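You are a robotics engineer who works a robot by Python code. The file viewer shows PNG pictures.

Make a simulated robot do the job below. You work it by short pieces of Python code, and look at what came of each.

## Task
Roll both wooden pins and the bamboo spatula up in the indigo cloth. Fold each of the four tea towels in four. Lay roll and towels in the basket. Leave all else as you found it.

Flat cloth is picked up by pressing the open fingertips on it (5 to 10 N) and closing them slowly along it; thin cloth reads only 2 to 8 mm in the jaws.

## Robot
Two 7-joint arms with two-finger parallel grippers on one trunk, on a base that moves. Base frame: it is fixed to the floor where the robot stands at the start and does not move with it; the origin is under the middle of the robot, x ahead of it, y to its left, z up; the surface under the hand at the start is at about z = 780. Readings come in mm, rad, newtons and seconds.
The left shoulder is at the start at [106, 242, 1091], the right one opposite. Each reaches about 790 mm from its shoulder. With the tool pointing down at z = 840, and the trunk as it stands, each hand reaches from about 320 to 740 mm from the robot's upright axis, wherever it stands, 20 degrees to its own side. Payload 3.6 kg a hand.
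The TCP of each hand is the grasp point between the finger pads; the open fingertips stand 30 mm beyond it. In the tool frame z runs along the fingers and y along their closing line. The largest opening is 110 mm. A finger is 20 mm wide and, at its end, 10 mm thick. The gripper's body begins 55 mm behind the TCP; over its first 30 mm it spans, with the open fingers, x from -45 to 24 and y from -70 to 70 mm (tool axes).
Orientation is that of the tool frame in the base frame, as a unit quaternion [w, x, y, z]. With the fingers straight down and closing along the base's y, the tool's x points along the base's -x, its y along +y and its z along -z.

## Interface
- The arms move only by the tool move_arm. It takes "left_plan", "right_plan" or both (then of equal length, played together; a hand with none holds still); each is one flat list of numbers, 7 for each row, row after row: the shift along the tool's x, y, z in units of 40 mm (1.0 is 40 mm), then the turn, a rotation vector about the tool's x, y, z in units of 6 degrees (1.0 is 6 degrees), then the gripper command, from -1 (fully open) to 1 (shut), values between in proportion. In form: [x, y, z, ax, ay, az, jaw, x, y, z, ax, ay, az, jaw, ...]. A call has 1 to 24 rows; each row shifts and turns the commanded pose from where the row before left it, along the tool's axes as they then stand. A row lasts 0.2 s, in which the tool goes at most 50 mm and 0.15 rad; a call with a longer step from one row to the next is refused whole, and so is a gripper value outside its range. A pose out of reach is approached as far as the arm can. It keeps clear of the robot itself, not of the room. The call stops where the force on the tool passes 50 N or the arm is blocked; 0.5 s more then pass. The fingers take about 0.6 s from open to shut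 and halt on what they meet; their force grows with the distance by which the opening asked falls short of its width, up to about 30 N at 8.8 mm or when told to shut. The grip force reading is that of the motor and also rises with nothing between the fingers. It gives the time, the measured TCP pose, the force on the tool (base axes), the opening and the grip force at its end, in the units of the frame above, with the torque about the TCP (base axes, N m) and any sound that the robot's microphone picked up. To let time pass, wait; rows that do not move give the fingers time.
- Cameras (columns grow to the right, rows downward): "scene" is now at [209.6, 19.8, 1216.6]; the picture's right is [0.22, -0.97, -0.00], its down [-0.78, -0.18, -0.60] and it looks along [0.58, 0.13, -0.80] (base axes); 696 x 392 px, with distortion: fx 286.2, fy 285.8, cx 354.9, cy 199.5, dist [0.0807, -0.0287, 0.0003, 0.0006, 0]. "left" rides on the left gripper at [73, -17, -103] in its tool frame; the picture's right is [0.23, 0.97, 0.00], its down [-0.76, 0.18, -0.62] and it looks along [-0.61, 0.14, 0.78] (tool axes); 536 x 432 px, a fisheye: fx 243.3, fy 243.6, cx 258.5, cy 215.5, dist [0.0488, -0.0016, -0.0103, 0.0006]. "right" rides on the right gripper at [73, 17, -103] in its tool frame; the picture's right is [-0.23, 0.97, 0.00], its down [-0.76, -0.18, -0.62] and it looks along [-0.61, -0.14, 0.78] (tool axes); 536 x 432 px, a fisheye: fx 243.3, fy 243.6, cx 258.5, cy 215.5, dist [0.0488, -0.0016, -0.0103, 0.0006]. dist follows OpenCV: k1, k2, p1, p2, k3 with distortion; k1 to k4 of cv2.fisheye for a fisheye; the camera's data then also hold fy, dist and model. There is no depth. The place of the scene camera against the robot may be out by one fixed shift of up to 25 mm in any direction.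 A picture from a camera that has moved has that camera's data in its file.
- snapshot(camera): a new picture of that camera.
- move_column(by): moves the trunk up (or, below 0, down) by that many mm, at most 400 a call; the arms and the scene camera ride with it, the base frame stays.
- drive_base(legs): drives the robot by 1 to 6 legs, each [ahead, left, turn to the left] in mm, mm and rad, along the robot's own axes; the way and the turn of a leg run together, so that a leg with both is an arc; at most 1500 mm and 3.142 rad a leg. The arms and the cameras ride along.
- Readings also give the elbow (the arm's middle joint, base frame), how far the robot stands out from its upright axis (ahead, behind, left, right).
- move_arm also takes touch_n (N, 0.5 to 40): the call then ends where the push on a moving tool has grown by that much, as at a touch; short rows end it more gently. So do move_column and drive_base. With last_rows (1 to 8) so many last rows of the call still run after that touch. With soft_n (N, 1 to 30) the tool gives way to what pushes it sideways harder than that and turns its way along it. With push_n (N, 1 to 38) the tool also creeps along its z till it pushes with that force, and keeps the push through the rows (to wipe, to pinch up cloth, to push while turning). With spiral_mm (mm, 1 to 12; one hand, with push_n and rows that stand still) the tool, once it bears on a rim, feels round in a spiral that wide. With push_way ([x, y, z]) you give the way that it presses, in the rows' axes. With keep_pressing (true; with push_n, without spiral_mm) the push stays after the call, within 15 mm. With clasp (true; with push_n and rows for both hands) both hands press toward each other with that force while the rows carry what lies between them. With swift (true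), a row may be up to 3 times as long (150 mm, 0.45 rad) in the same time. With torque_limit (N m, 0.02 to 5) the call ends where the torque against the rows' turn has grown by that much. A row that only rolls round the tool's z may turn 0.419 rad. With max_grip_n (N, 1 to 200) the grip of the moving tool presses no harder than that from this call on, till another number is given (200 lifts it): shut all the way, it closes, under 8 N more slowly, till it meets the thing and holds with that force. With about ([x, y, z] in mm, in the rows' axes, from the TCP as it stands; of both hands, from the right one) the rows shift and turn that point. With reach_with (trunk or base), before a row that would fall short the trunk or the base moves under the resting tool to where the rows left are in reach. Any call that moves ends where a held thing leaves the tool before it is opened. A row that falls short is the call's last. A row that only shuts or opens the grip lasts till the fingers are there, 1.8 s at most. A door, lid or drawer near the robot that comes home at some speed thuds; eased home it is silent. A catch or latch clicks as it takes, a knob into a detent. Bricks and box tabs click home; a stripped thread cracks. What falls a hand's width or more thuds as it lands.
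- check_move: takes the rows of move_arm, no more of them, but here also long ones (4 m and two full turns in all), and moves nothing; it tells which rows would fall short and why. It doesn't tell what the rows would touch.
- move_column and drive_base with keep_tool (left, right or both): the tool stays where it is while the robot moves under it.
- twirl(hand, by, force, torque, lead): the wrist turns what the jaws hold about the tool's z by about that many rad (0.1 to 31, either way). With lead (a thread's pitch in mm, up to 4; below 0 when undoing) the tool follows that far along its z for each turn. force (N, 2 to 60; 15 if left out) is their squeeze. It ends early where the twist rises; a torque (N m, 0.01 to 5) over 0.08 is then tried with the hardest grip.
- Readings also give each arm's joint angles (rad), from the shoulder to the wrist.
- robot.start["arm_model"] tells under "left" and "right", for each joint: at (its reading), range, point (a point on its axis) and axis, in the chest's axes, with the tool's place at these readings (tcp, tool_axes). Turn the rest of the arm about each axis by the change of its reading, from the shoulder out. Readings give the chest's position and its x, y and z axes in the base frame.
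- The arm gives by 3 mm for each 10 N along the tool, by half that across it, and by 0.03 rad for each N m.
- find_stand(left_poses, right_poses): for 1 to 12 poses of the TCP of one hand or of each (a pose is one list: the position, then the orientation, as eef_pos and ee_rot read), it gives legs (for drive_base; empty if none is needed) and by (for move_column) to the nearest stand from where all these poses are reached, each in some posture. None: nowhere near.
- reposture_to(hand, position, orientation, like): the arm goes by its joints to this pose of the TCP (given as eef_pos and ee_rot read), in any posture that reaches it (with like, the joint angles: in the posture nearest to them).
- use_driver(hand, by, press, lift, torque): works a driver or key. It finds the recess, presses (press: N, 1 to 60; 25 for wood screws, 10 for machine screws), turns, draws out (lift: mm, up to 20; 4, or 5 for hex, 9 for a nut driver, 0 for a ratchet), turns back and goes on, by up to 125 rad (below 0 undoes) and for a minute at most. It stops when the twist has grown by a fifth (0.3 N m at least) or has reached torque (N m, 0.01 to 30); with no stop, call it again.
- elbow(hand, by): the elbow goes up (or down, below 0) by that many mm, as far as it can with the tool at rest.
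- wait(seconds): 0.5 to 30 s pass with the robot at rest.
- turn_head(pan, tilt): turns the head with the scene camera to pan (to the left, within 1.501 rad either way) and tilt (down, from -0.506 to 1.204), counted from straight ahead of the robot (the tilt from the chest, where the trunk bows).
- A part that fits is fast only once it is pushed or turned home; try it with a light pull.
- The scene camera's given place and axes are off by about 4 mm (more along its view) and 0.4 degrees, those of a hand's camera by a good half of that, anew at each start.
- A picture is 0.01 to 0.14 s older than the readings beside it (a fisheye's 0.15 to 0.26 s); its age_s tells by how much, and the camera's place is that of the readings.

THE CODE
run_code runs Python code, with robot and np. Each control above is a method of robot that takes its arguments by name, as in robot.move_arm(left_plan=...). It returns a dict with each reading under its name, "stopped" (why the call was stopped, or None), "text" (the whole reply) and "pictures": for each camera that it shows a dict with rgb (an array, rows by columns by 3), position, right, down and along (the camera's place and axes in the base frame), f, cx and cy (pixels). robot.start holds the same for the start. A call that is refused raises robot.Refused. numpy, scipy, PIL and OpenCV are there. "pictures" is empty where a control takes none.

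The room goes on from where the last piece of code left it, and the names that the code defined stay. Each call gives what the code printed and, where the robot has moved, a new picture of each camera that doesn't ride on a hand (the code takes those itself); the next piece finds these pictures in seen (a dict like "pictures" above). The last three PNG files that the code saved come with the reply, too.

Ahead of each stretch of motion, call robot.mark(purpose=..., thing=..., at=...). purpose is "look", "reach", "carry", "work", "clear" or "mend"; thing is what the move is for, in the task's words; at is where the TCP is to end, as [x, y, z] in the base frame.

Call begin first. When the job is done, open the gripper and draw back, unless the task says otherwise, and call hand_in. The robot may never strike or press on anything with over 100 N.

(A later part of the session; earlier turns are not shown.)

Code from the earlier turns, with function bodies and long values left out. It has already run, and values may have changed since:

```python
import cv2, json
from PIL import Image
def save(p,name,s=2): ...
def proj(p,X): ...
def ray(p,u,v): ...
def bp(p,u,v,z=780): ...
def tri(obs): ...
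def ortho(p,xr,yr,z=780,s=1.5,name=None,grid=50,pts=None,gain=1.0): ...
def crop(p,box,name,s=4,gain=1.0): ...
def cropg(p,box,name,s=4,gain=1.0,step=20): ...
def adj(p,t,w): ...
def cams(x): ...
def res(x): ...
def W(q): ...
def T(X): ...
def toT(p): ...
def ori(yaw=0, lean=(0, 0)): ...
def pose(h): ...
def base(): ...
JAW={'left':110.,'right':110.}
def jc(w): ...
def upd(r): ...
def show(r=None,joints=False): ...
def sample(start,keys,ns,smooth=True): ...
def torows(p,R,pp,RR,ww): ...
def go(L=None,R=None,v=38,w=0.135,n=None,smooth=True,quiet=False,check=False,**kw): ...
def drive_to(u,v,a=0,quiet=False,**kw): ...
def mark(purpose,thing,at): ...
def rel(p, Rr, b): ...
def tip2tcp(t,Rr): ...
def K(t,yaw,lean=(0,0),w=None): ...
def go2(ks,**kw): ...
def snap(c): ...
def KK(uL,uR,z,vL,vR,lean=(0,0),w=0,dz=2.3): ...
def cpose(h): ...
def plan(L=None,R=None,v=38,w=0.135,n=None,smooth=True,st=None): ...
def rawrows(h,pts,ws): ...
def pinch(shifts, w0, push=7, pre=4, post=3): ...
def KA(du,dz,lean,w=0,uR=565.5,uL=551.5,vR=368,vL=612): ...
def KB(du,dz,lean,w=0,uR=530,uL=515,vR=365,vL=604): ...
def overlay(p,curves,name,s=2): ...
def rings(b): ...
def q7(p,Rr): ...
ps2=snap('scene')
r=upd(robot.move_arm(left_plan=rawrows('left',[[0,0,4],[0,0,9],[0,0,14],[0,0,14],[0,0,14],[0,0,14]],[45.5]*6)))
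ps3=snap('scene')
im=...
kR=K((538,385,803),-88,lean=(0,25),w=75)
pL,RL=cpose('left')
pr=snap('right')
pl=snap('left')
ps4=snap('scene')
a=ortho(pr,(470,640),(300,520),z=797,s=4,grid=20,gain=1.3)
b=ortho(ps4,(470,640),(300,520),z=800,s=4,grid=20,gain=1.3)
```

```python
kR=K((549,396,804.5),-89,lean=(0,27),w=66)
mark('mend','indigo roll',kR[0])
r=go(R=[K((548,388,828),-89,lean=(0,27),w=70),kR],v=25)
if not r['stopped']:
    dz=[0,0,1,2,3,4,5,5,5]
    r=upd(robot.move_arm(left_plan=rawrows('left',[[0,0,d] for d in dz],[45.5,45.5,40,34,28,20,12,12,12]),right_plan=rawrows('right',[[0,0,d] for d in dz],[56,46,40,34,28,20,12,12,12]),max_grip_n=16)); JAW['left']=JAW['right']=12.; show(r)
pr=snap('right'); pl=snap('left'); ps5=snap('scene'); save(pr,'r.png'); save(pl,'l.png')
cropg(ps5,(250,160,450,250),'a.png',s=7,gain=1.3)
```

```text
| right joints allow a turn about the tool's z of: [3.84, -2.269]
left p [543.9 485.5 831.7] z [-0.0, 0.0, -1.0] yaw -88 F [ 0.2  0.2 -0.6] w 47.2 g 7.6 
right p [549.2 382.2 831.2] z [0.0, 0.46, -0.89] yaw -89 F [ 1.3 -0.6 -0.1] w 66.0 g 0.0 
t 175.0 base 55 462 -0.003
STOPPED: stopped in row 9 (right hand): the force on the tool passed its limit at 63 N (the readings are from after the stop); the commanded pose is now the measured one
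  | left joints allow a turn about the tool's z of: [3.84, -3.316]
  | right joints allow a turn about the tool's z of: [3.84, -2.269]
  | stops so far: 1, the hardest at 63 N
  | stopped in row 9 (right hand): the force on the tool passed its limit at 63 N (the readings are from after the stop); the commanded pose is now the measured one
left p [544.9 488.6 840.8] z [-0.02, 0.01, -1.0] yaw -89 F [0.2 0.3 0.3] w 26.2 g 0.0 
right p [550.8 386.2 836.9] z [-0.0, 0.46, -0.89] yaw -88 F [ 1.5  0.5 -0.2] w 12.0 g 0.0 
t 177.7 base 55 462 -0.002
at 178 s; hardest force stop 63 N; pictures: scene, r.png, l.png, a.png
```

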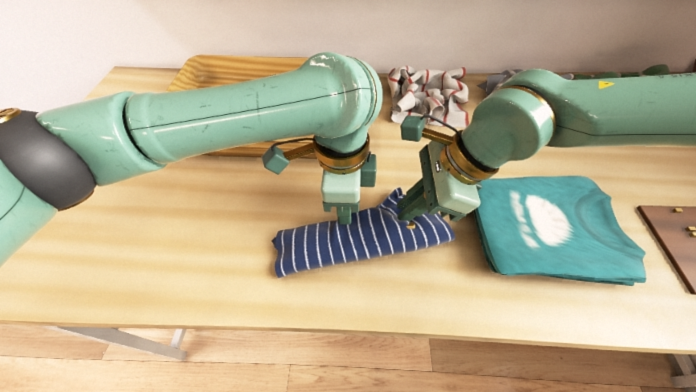

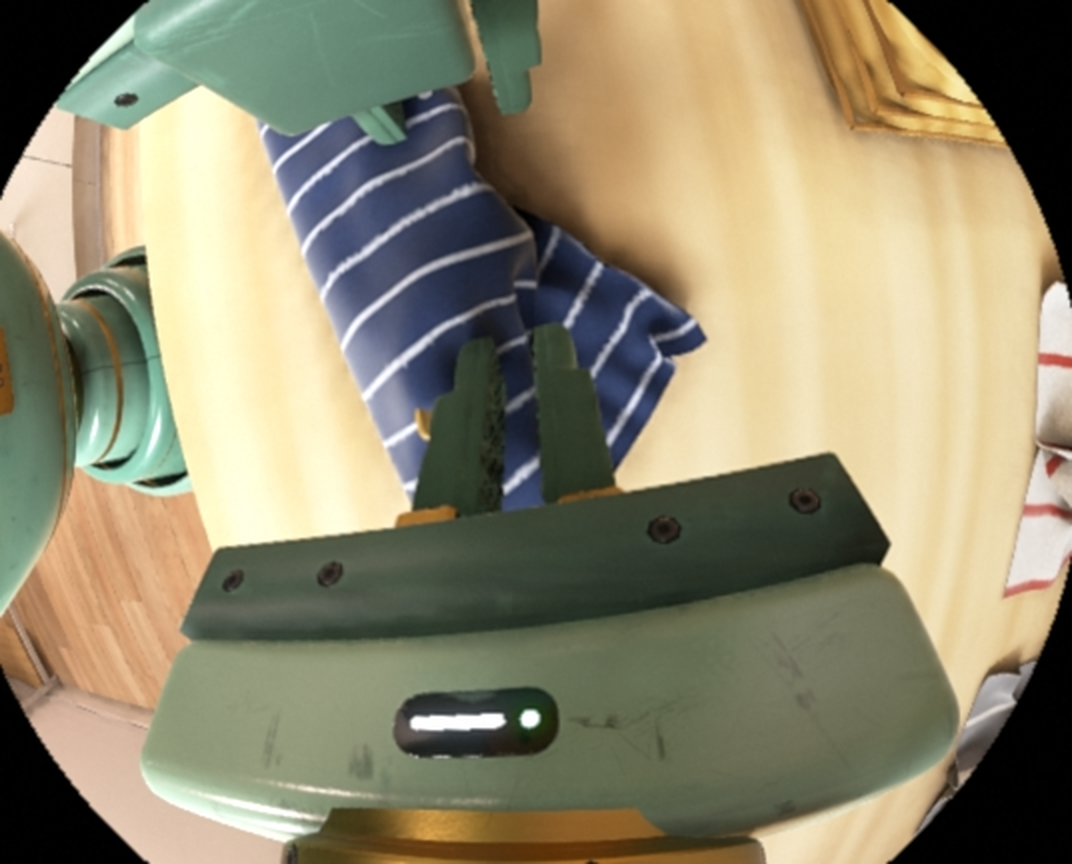

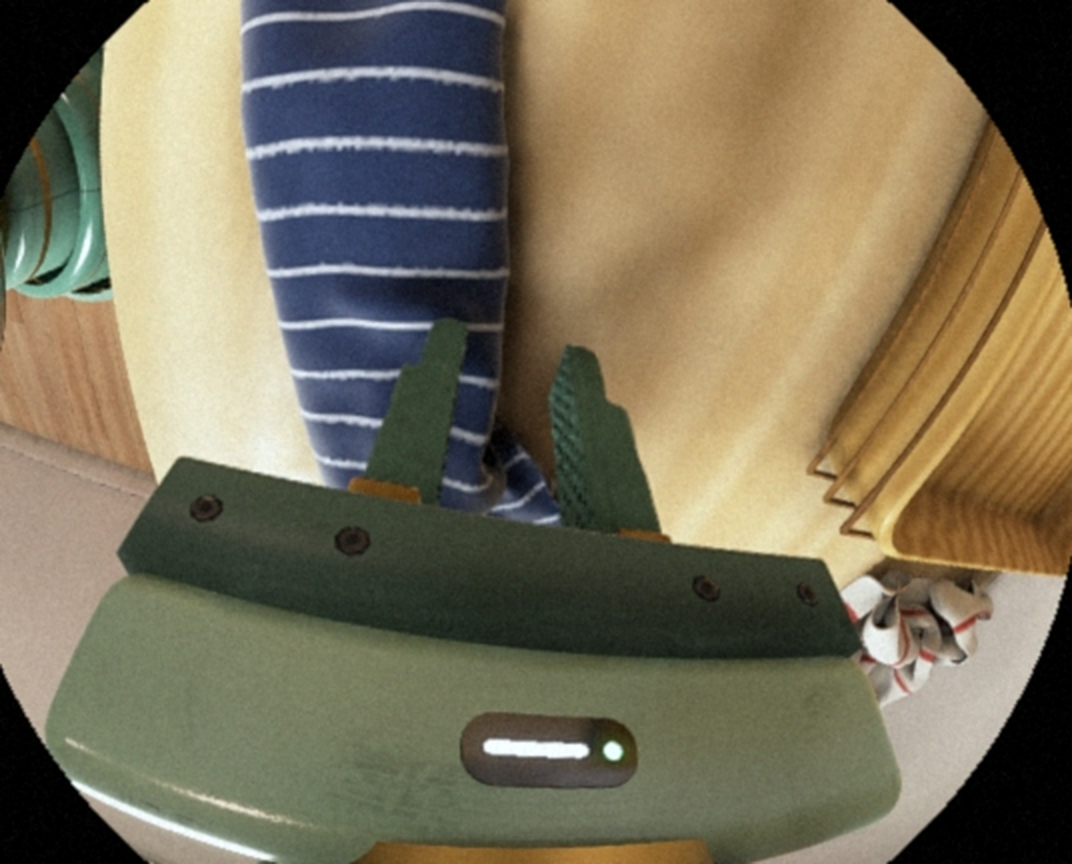

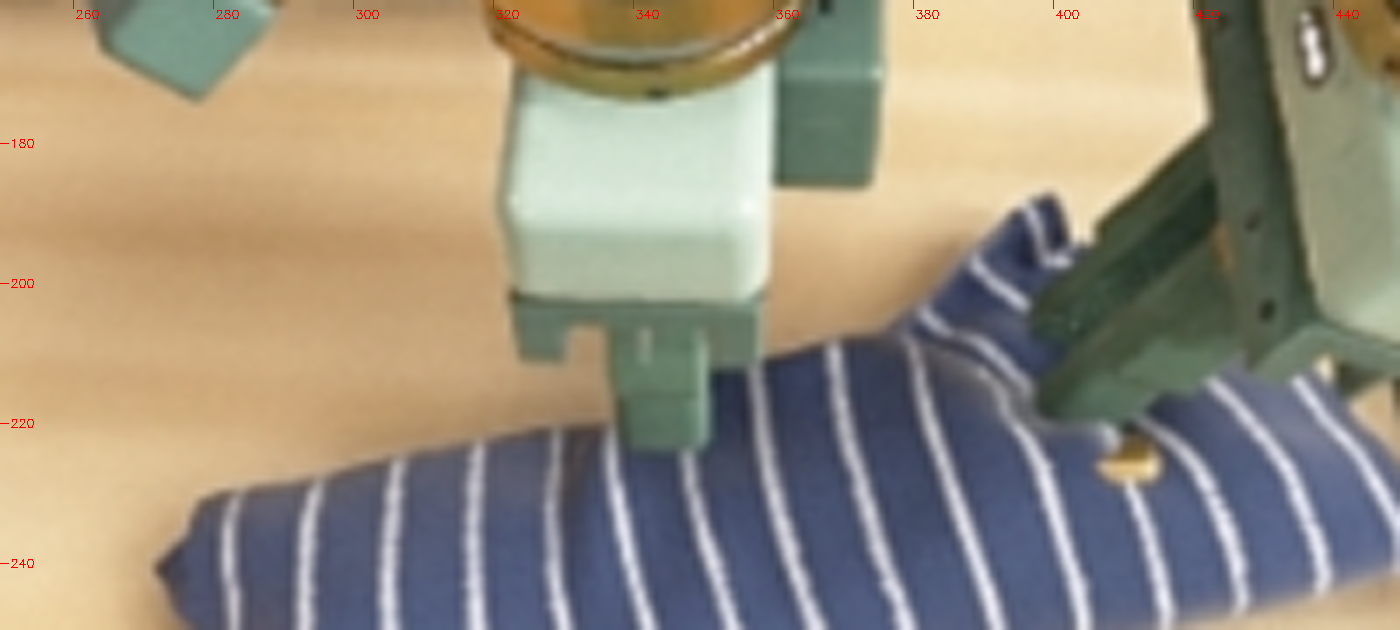

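```python
JAW['left']=26.2; JAW['right']=12.
ortho(ps5,(420,660),(280,660),z=800,s=4,name='a.png',grid=20,gain=1.3)
cropg(pr,(120,30,380,270),'b.png',s=6,gain=1.3)
cropg(ps5,(360,175,470,265),'c.png',s=12,gain=1.4,step=10)
```

```text
at 178 s; pictures: a.png, b.png, c.png
```

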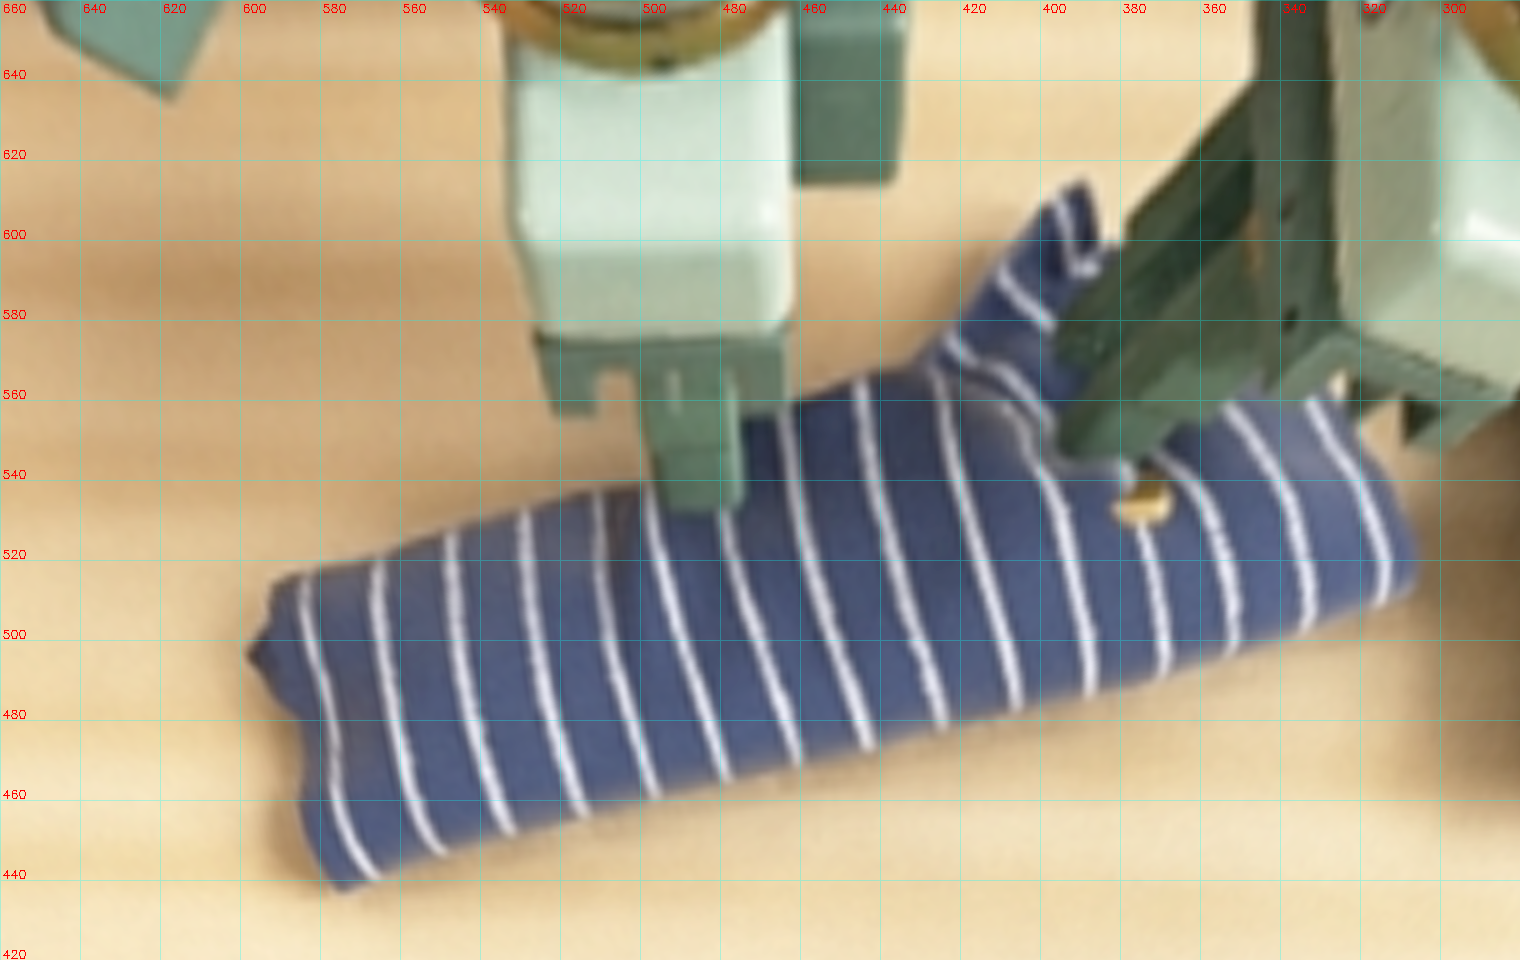

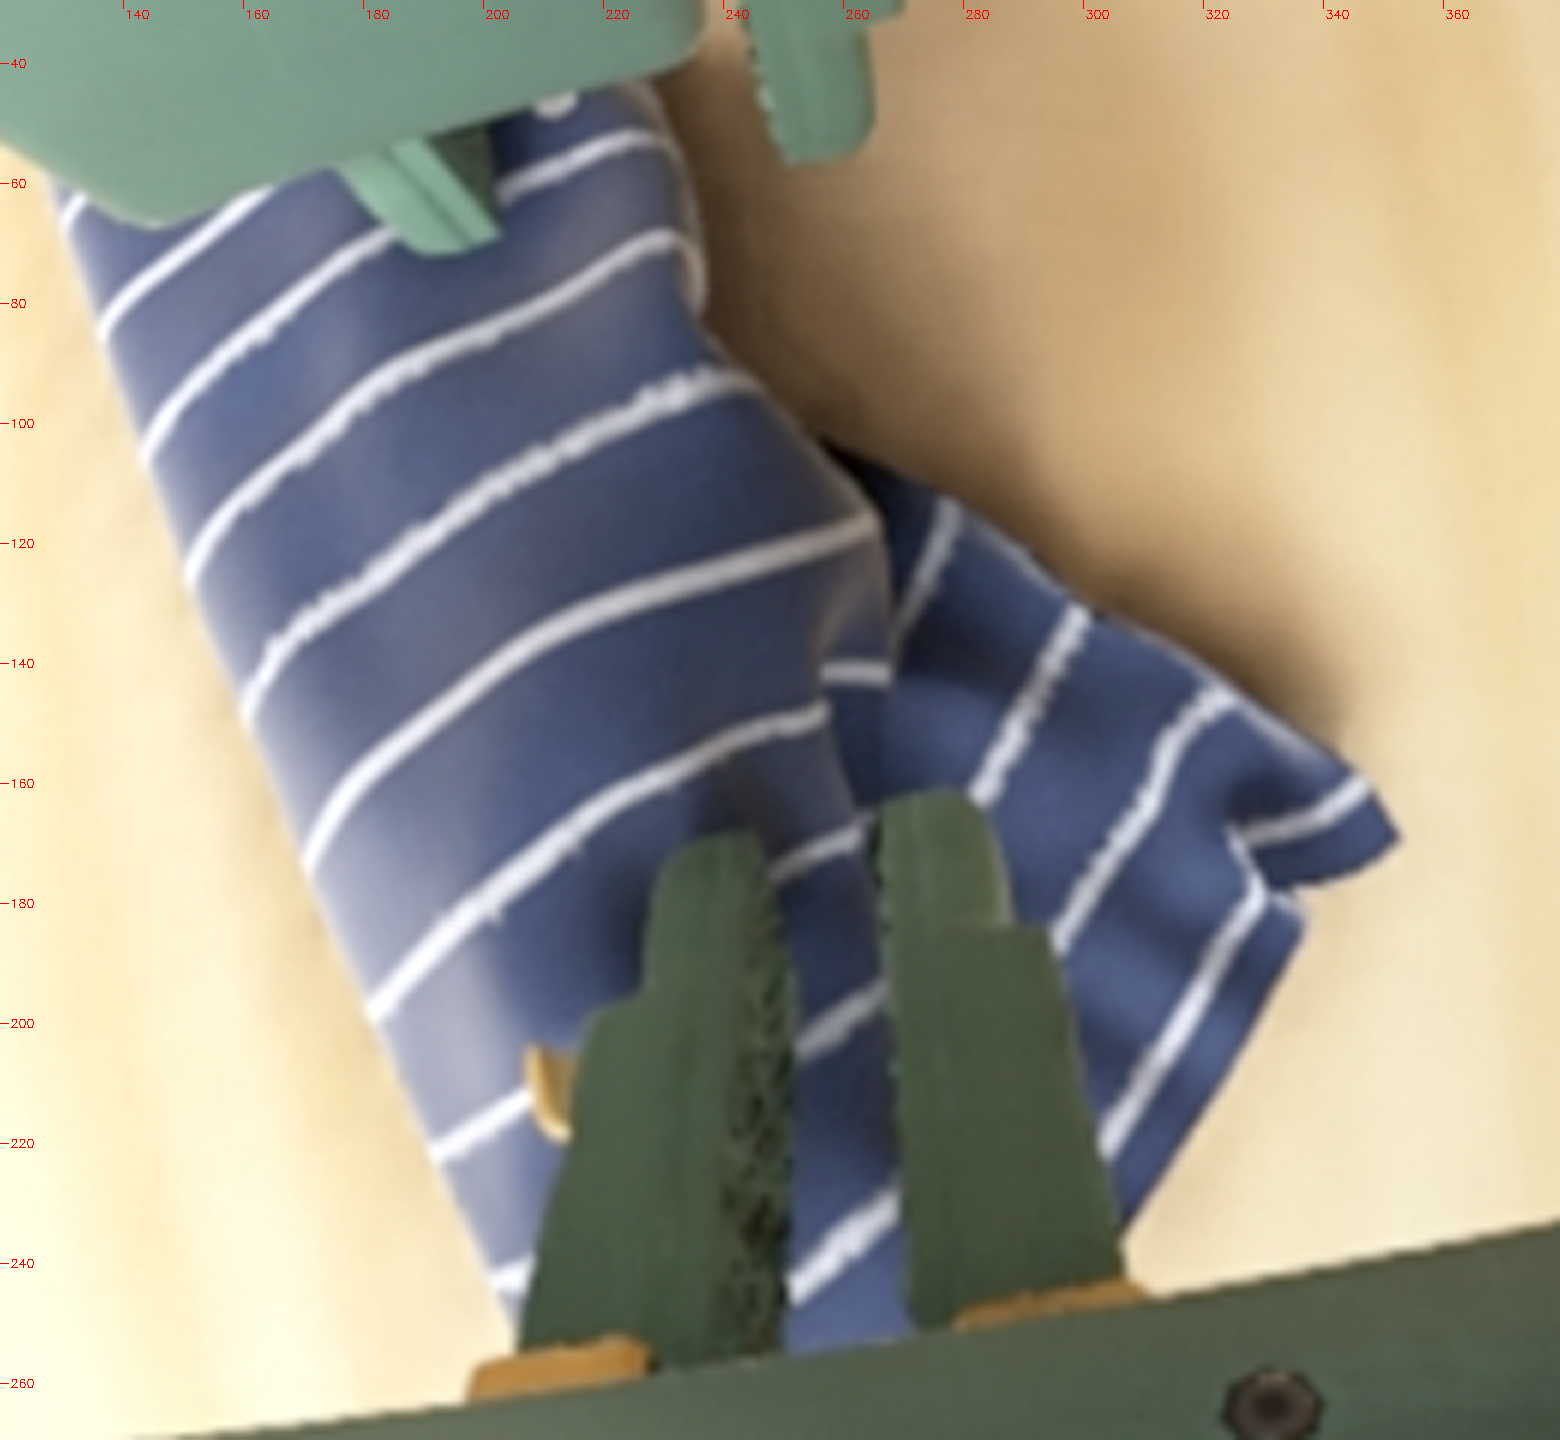

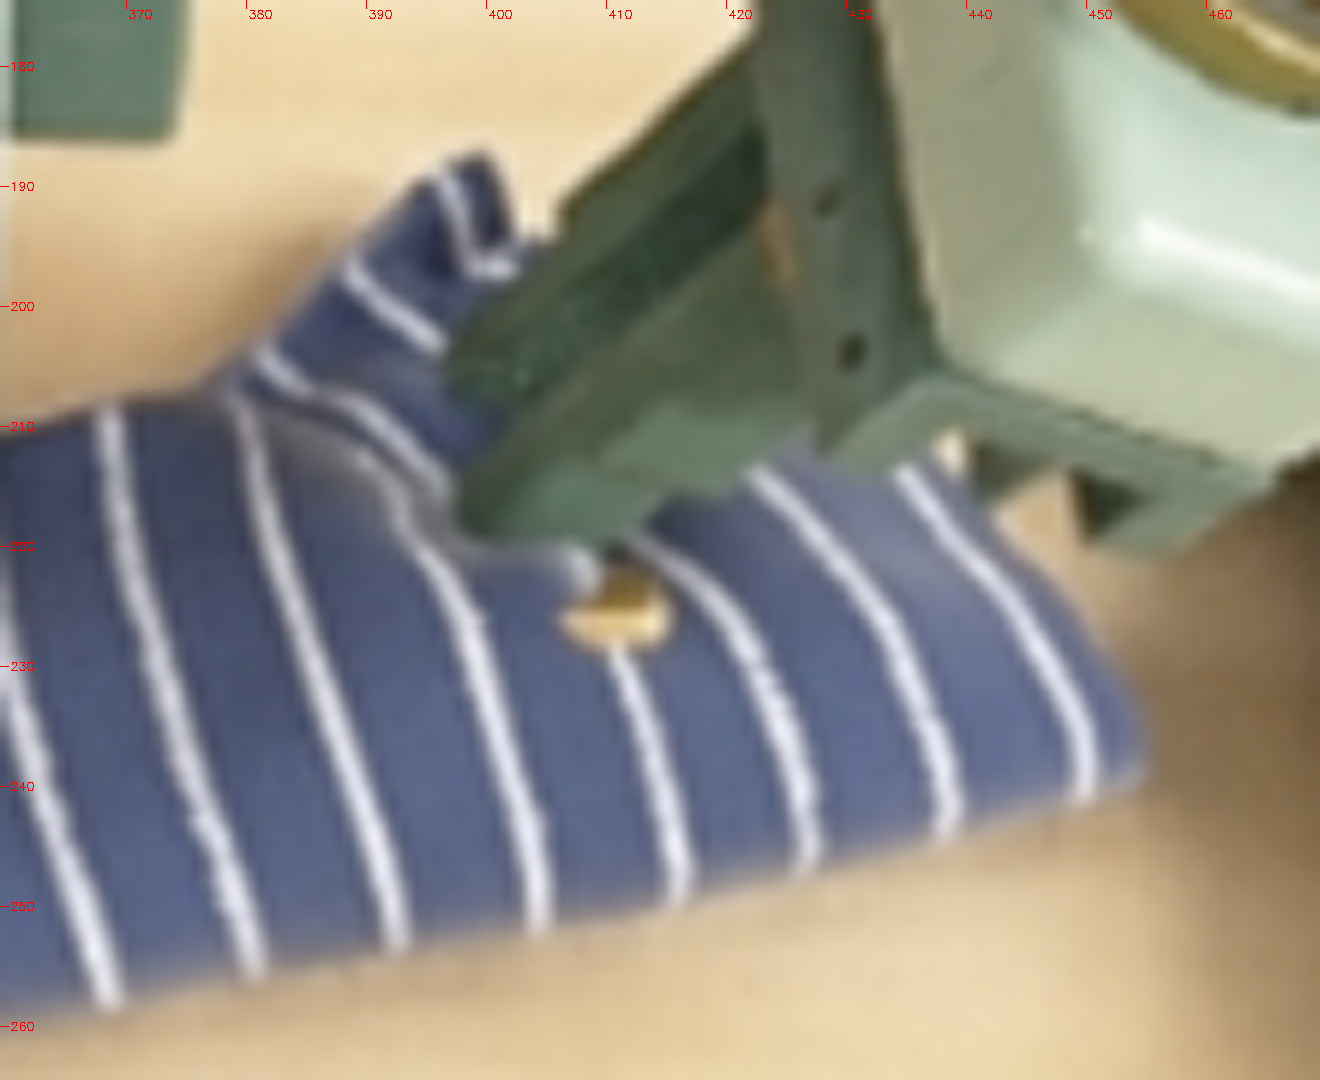

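```python
print('spatula corner',tri([(ps5,411,226),(pr,210,212)]))
kL=K((478,578,862),-78,w=95); kR=K((540,324,862),-78,w=95)
mark('mend','indigo roll',kL[0])
pL,RL=cpose('left'); pR,RR=cpose('right')
go(L=[(pL+[0,3,28],RL,None),kL],R=[(pR+[2,-10,26],RR,None),kR],v=30,max_grip_n=200)
pr=snap('right'); pl=snap('left'); ps6=snap('scene'); save(pr,'r.png'); save(pl,'l.png')
ortho(ps6,(420,660),(280,660),z=800,s=4,name='a.png',grid=20,gain=1.3)
```

```text
spatula corner (array([518.8, 380.9, 825. ]), [1.7367222780497789, 1.736722278049936])
  | left joints allow a turn about the tool's z of: [4.363, -2.967]
  | right joints allow a turn about the tool's z of: [4.014, -2.094]
  | stops so far: 1, the hardest at 63 N
left p [475.9 574.3 892.6] z [0.01, 0.0, -1.0] yaw -78 F [-0.3 -0.2  0. ] w 94.8 g 0.0 
right p [538.3 321.1 893.2] z [0.0, 0.0, -1.0] yaw -78 F [ 0.6 -0.   0.1] w 94.4 g 0.0 
t 180.3 base 55 462 -0.003
at 180 s; pictures: scene, r.png, l.png, a.png
```

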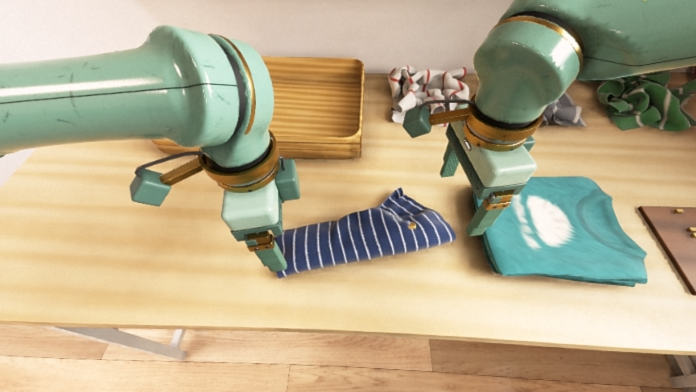

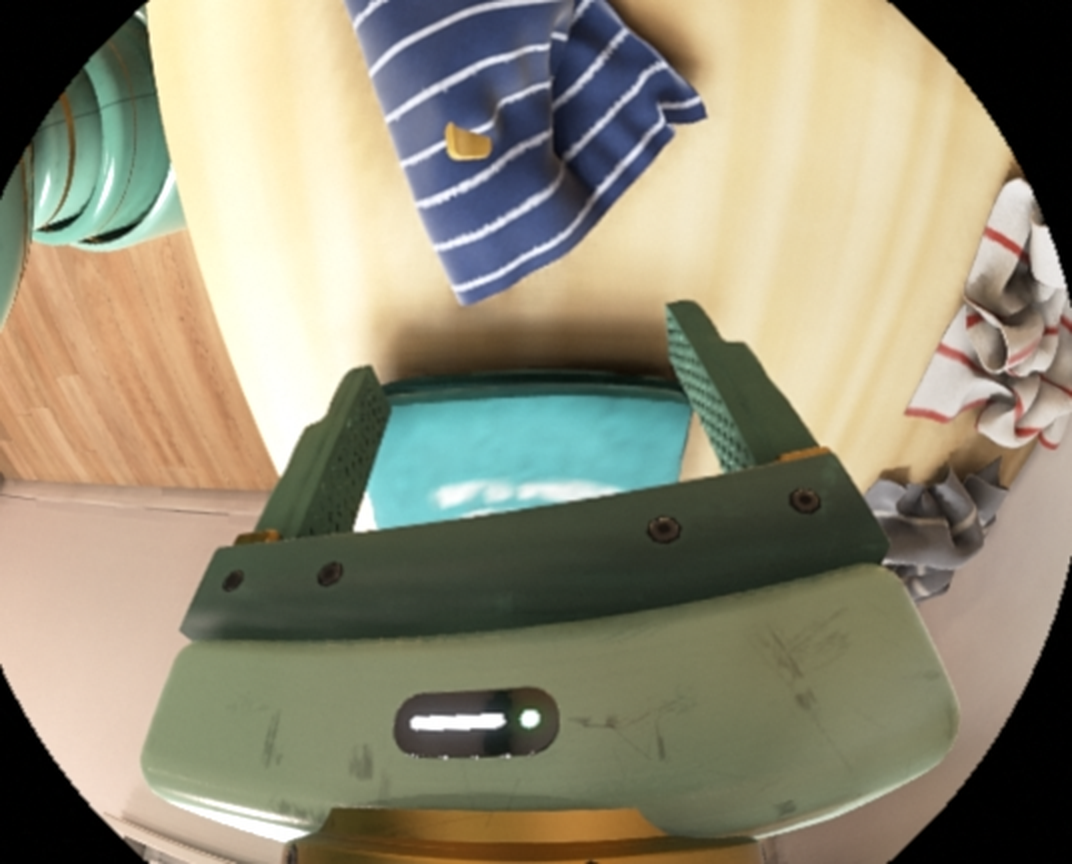

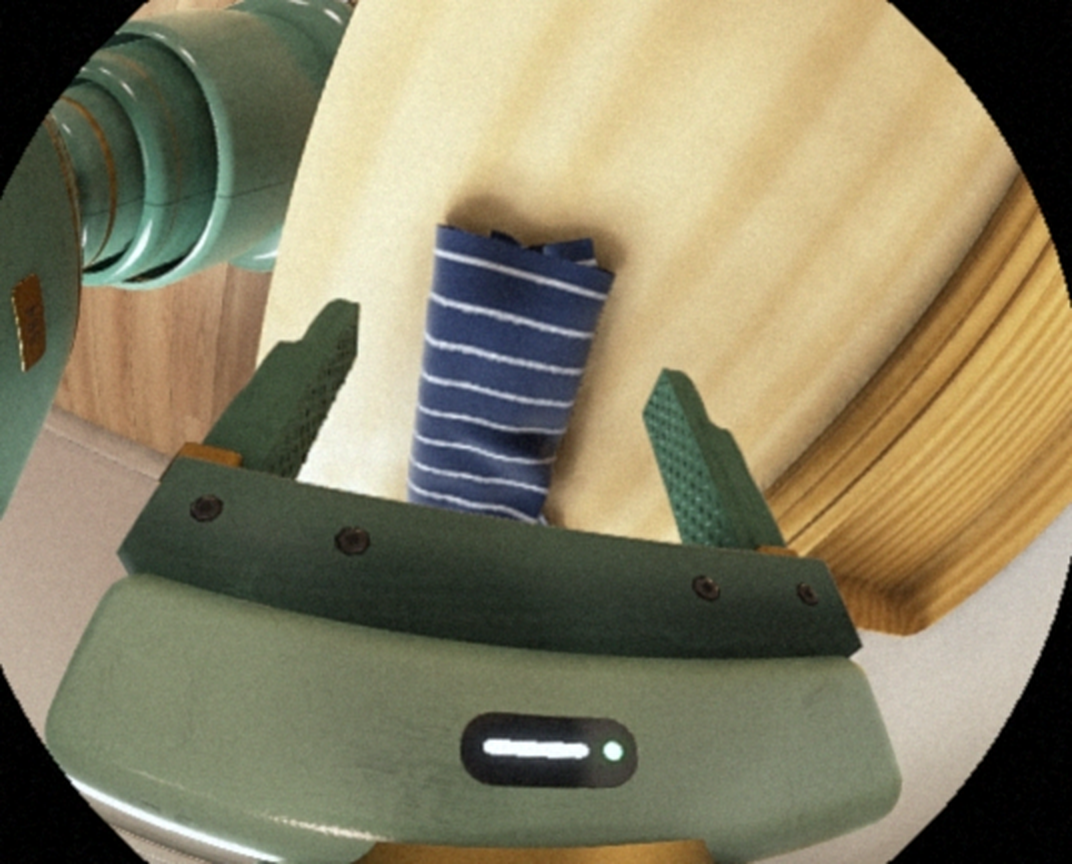

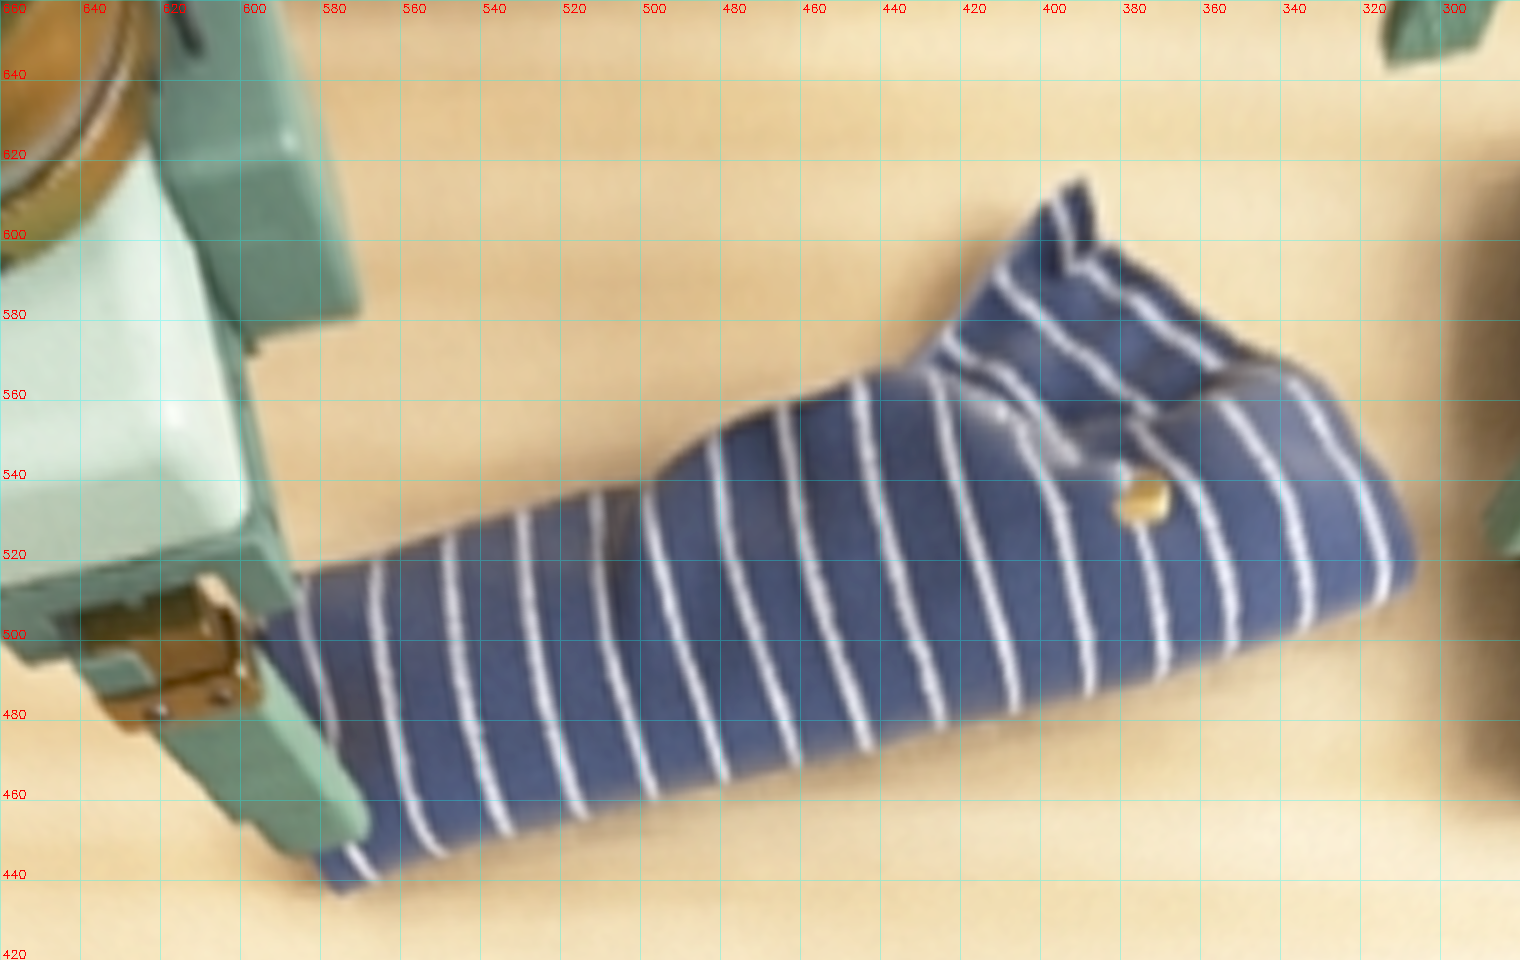

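```python
cropg(pr,(170,0,370,160),'b.png',s=8,gain=1.3,step=10)
cropg(pl,(190,90,330,270),'c.png',s=6,gain=1.6,step=10)
a=ortho(pr,(470,640),(290,460),z=805,s=5,grid=20,gain=1.3); b=ortho(pl,(400,570),(450,620),z=800,s=5,grid=20,gain=1.6)
Image.fromarray(np.hstack([b,a])).save('a.png')
```

```text
at 180 s; pictures: b.png, c.png, a.png
```

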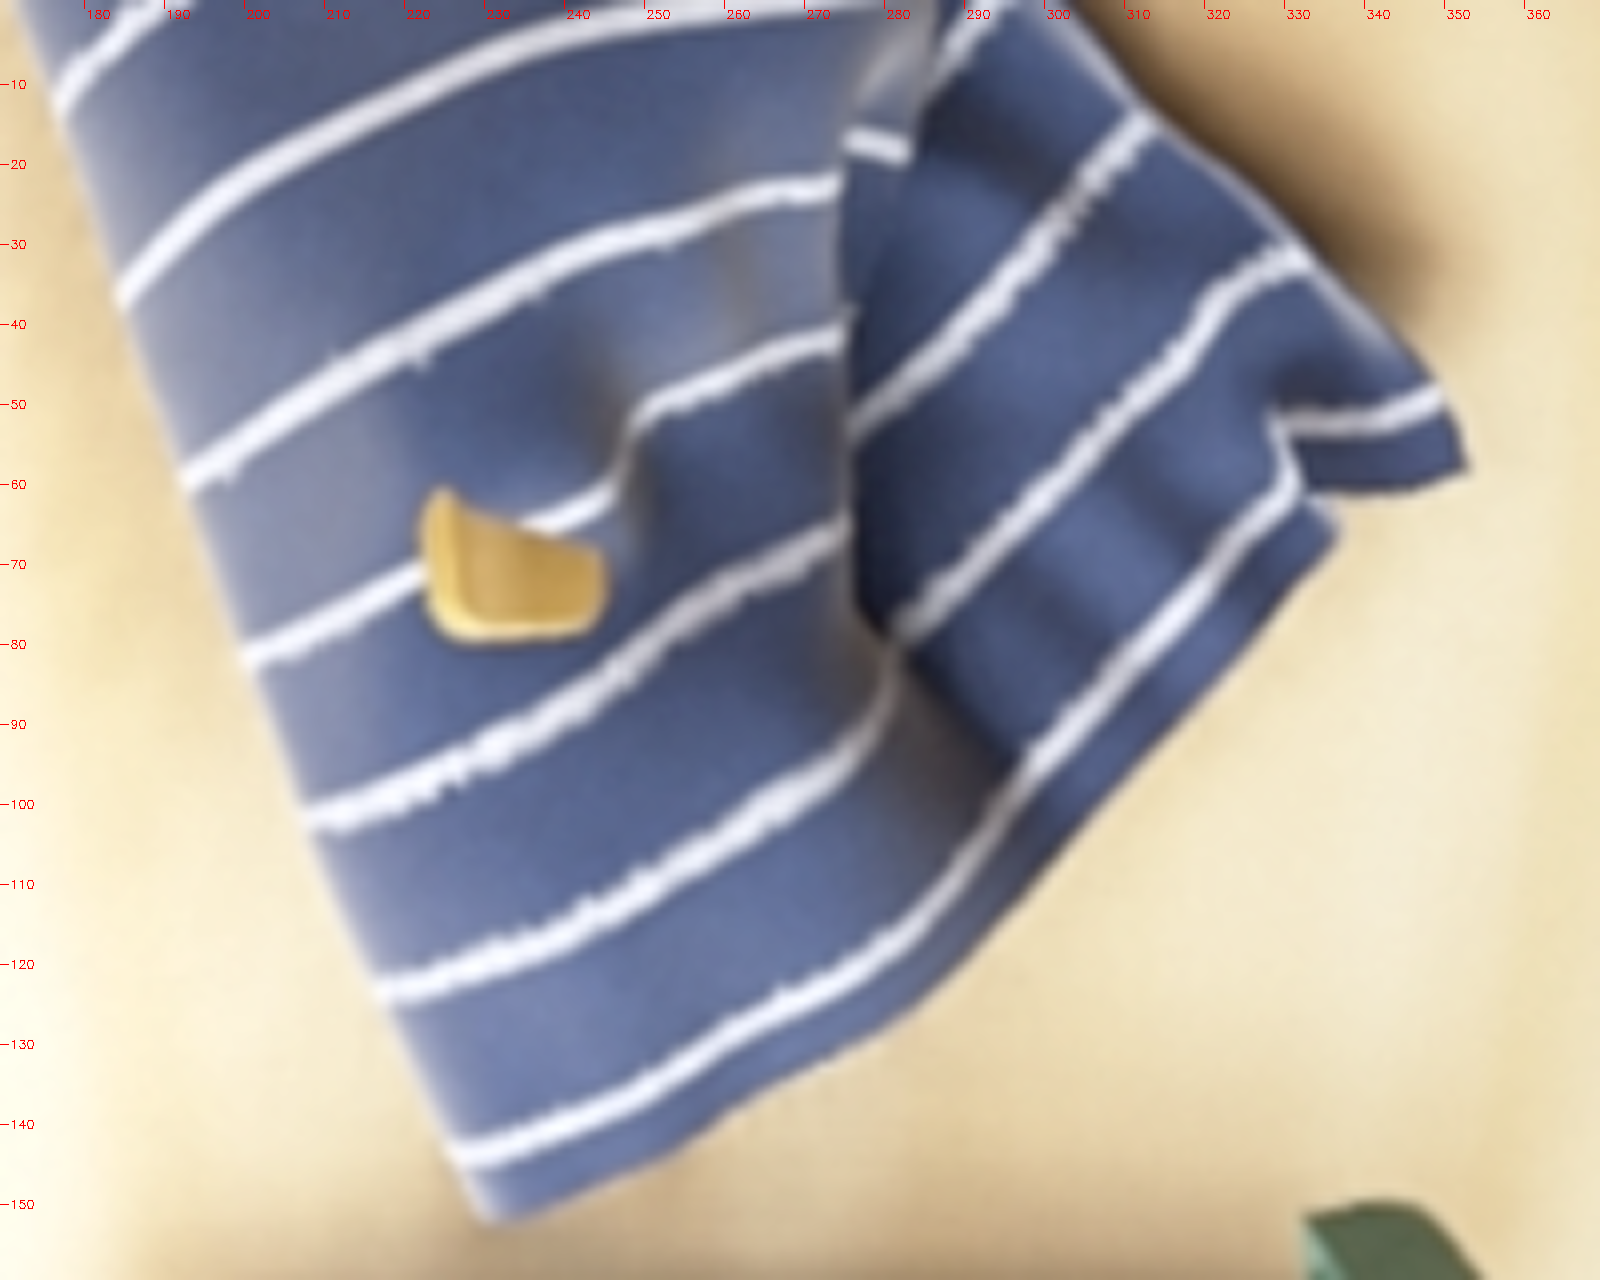

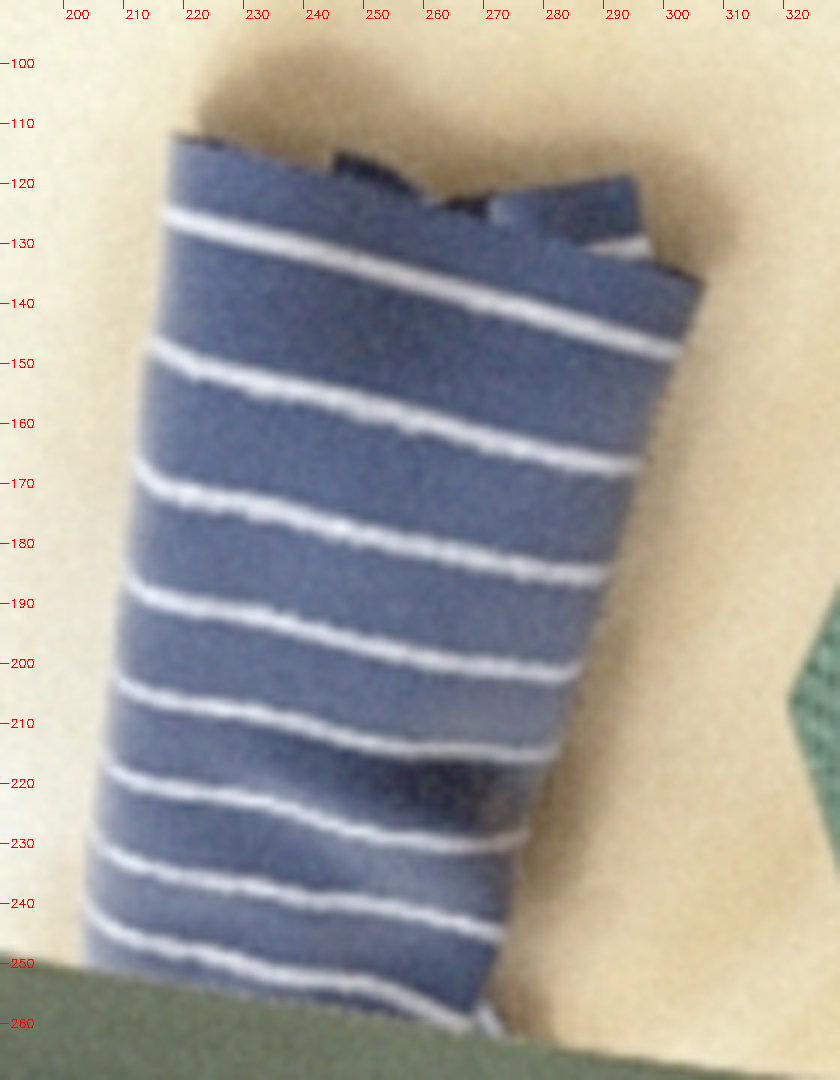

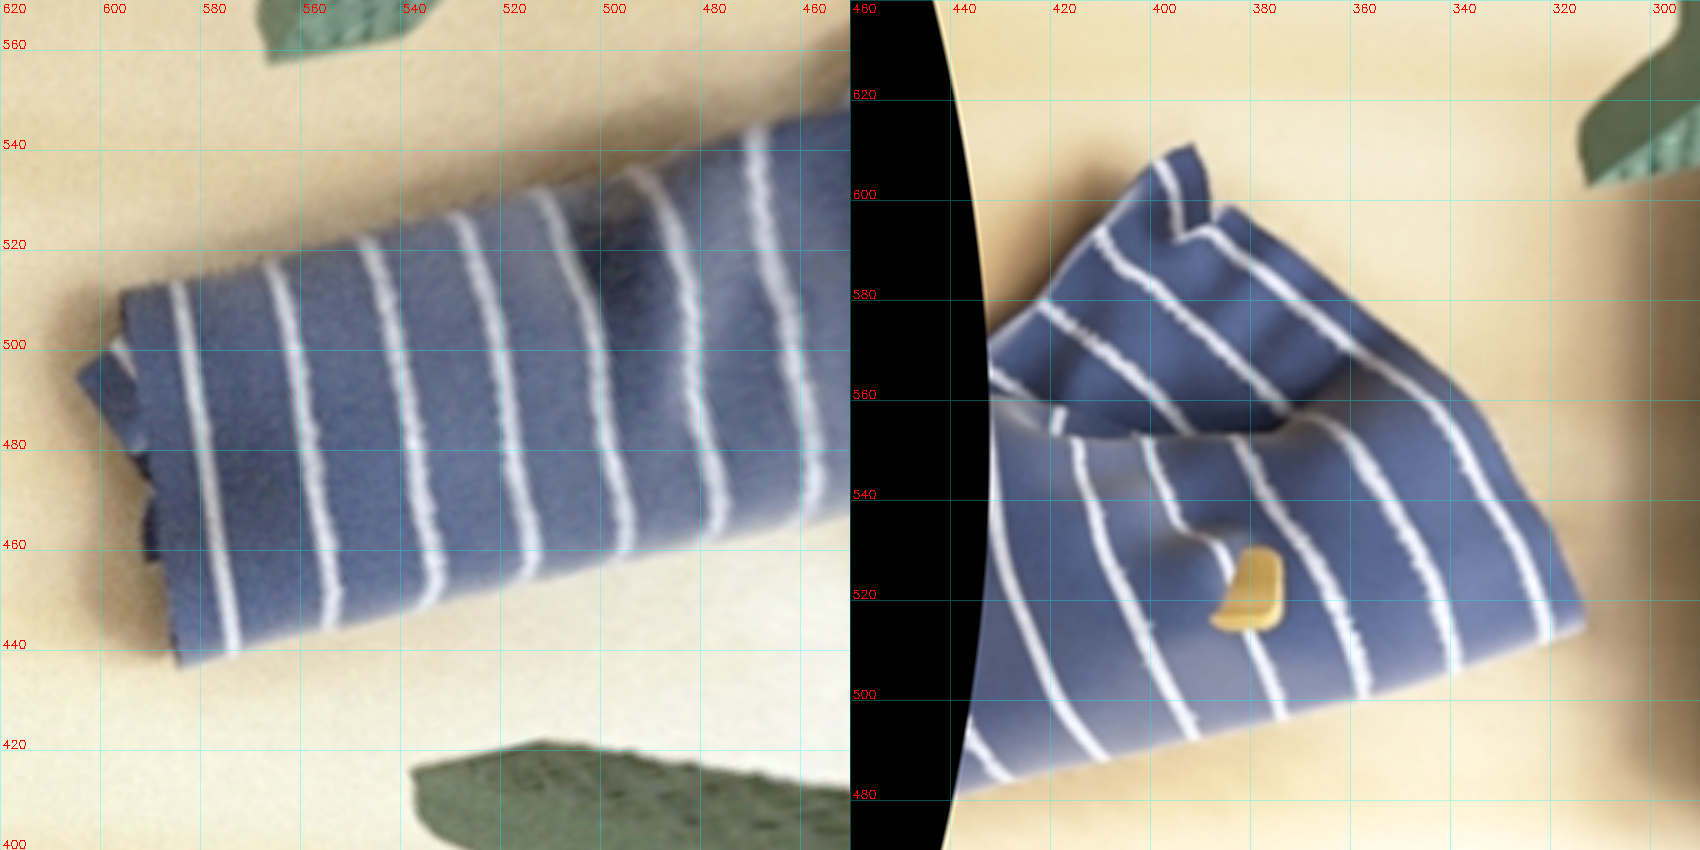

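```python
kL=K((472,600,797),-78,lean=(6,-30),w=100)
go(L=[kL],check=True)
mark('reach','indigo roll',kL[0])
go(L=[kL],v=30)
pl=snap('left'); save(pl,'l.png'); cropg(pl,(170,110,350,270),'c.png',s=7,gain=2.0,step=10)
```

```text
4 rows: every row is in reach
  | left joints allow a turn about the tool's z of: [3.142, -2.793]
  | stops so far: 1, the hardest at 63 N
left p [469.3 615.1 823.5] z [0.1, -0.5, -0.86] yaw -78 F [-0.1 -0.1  0. ] w 98.8 g 0.1 
right p [538.2 320.8 893.1] z [0.0, 0.0, -1.0] yaw -78 F [ 0.5 -0.   0.2] w 94.4 g 0.1 
t 181.5 base 55 462 -0.003
at 181 s; pictures: scene, l.png, c.png
```

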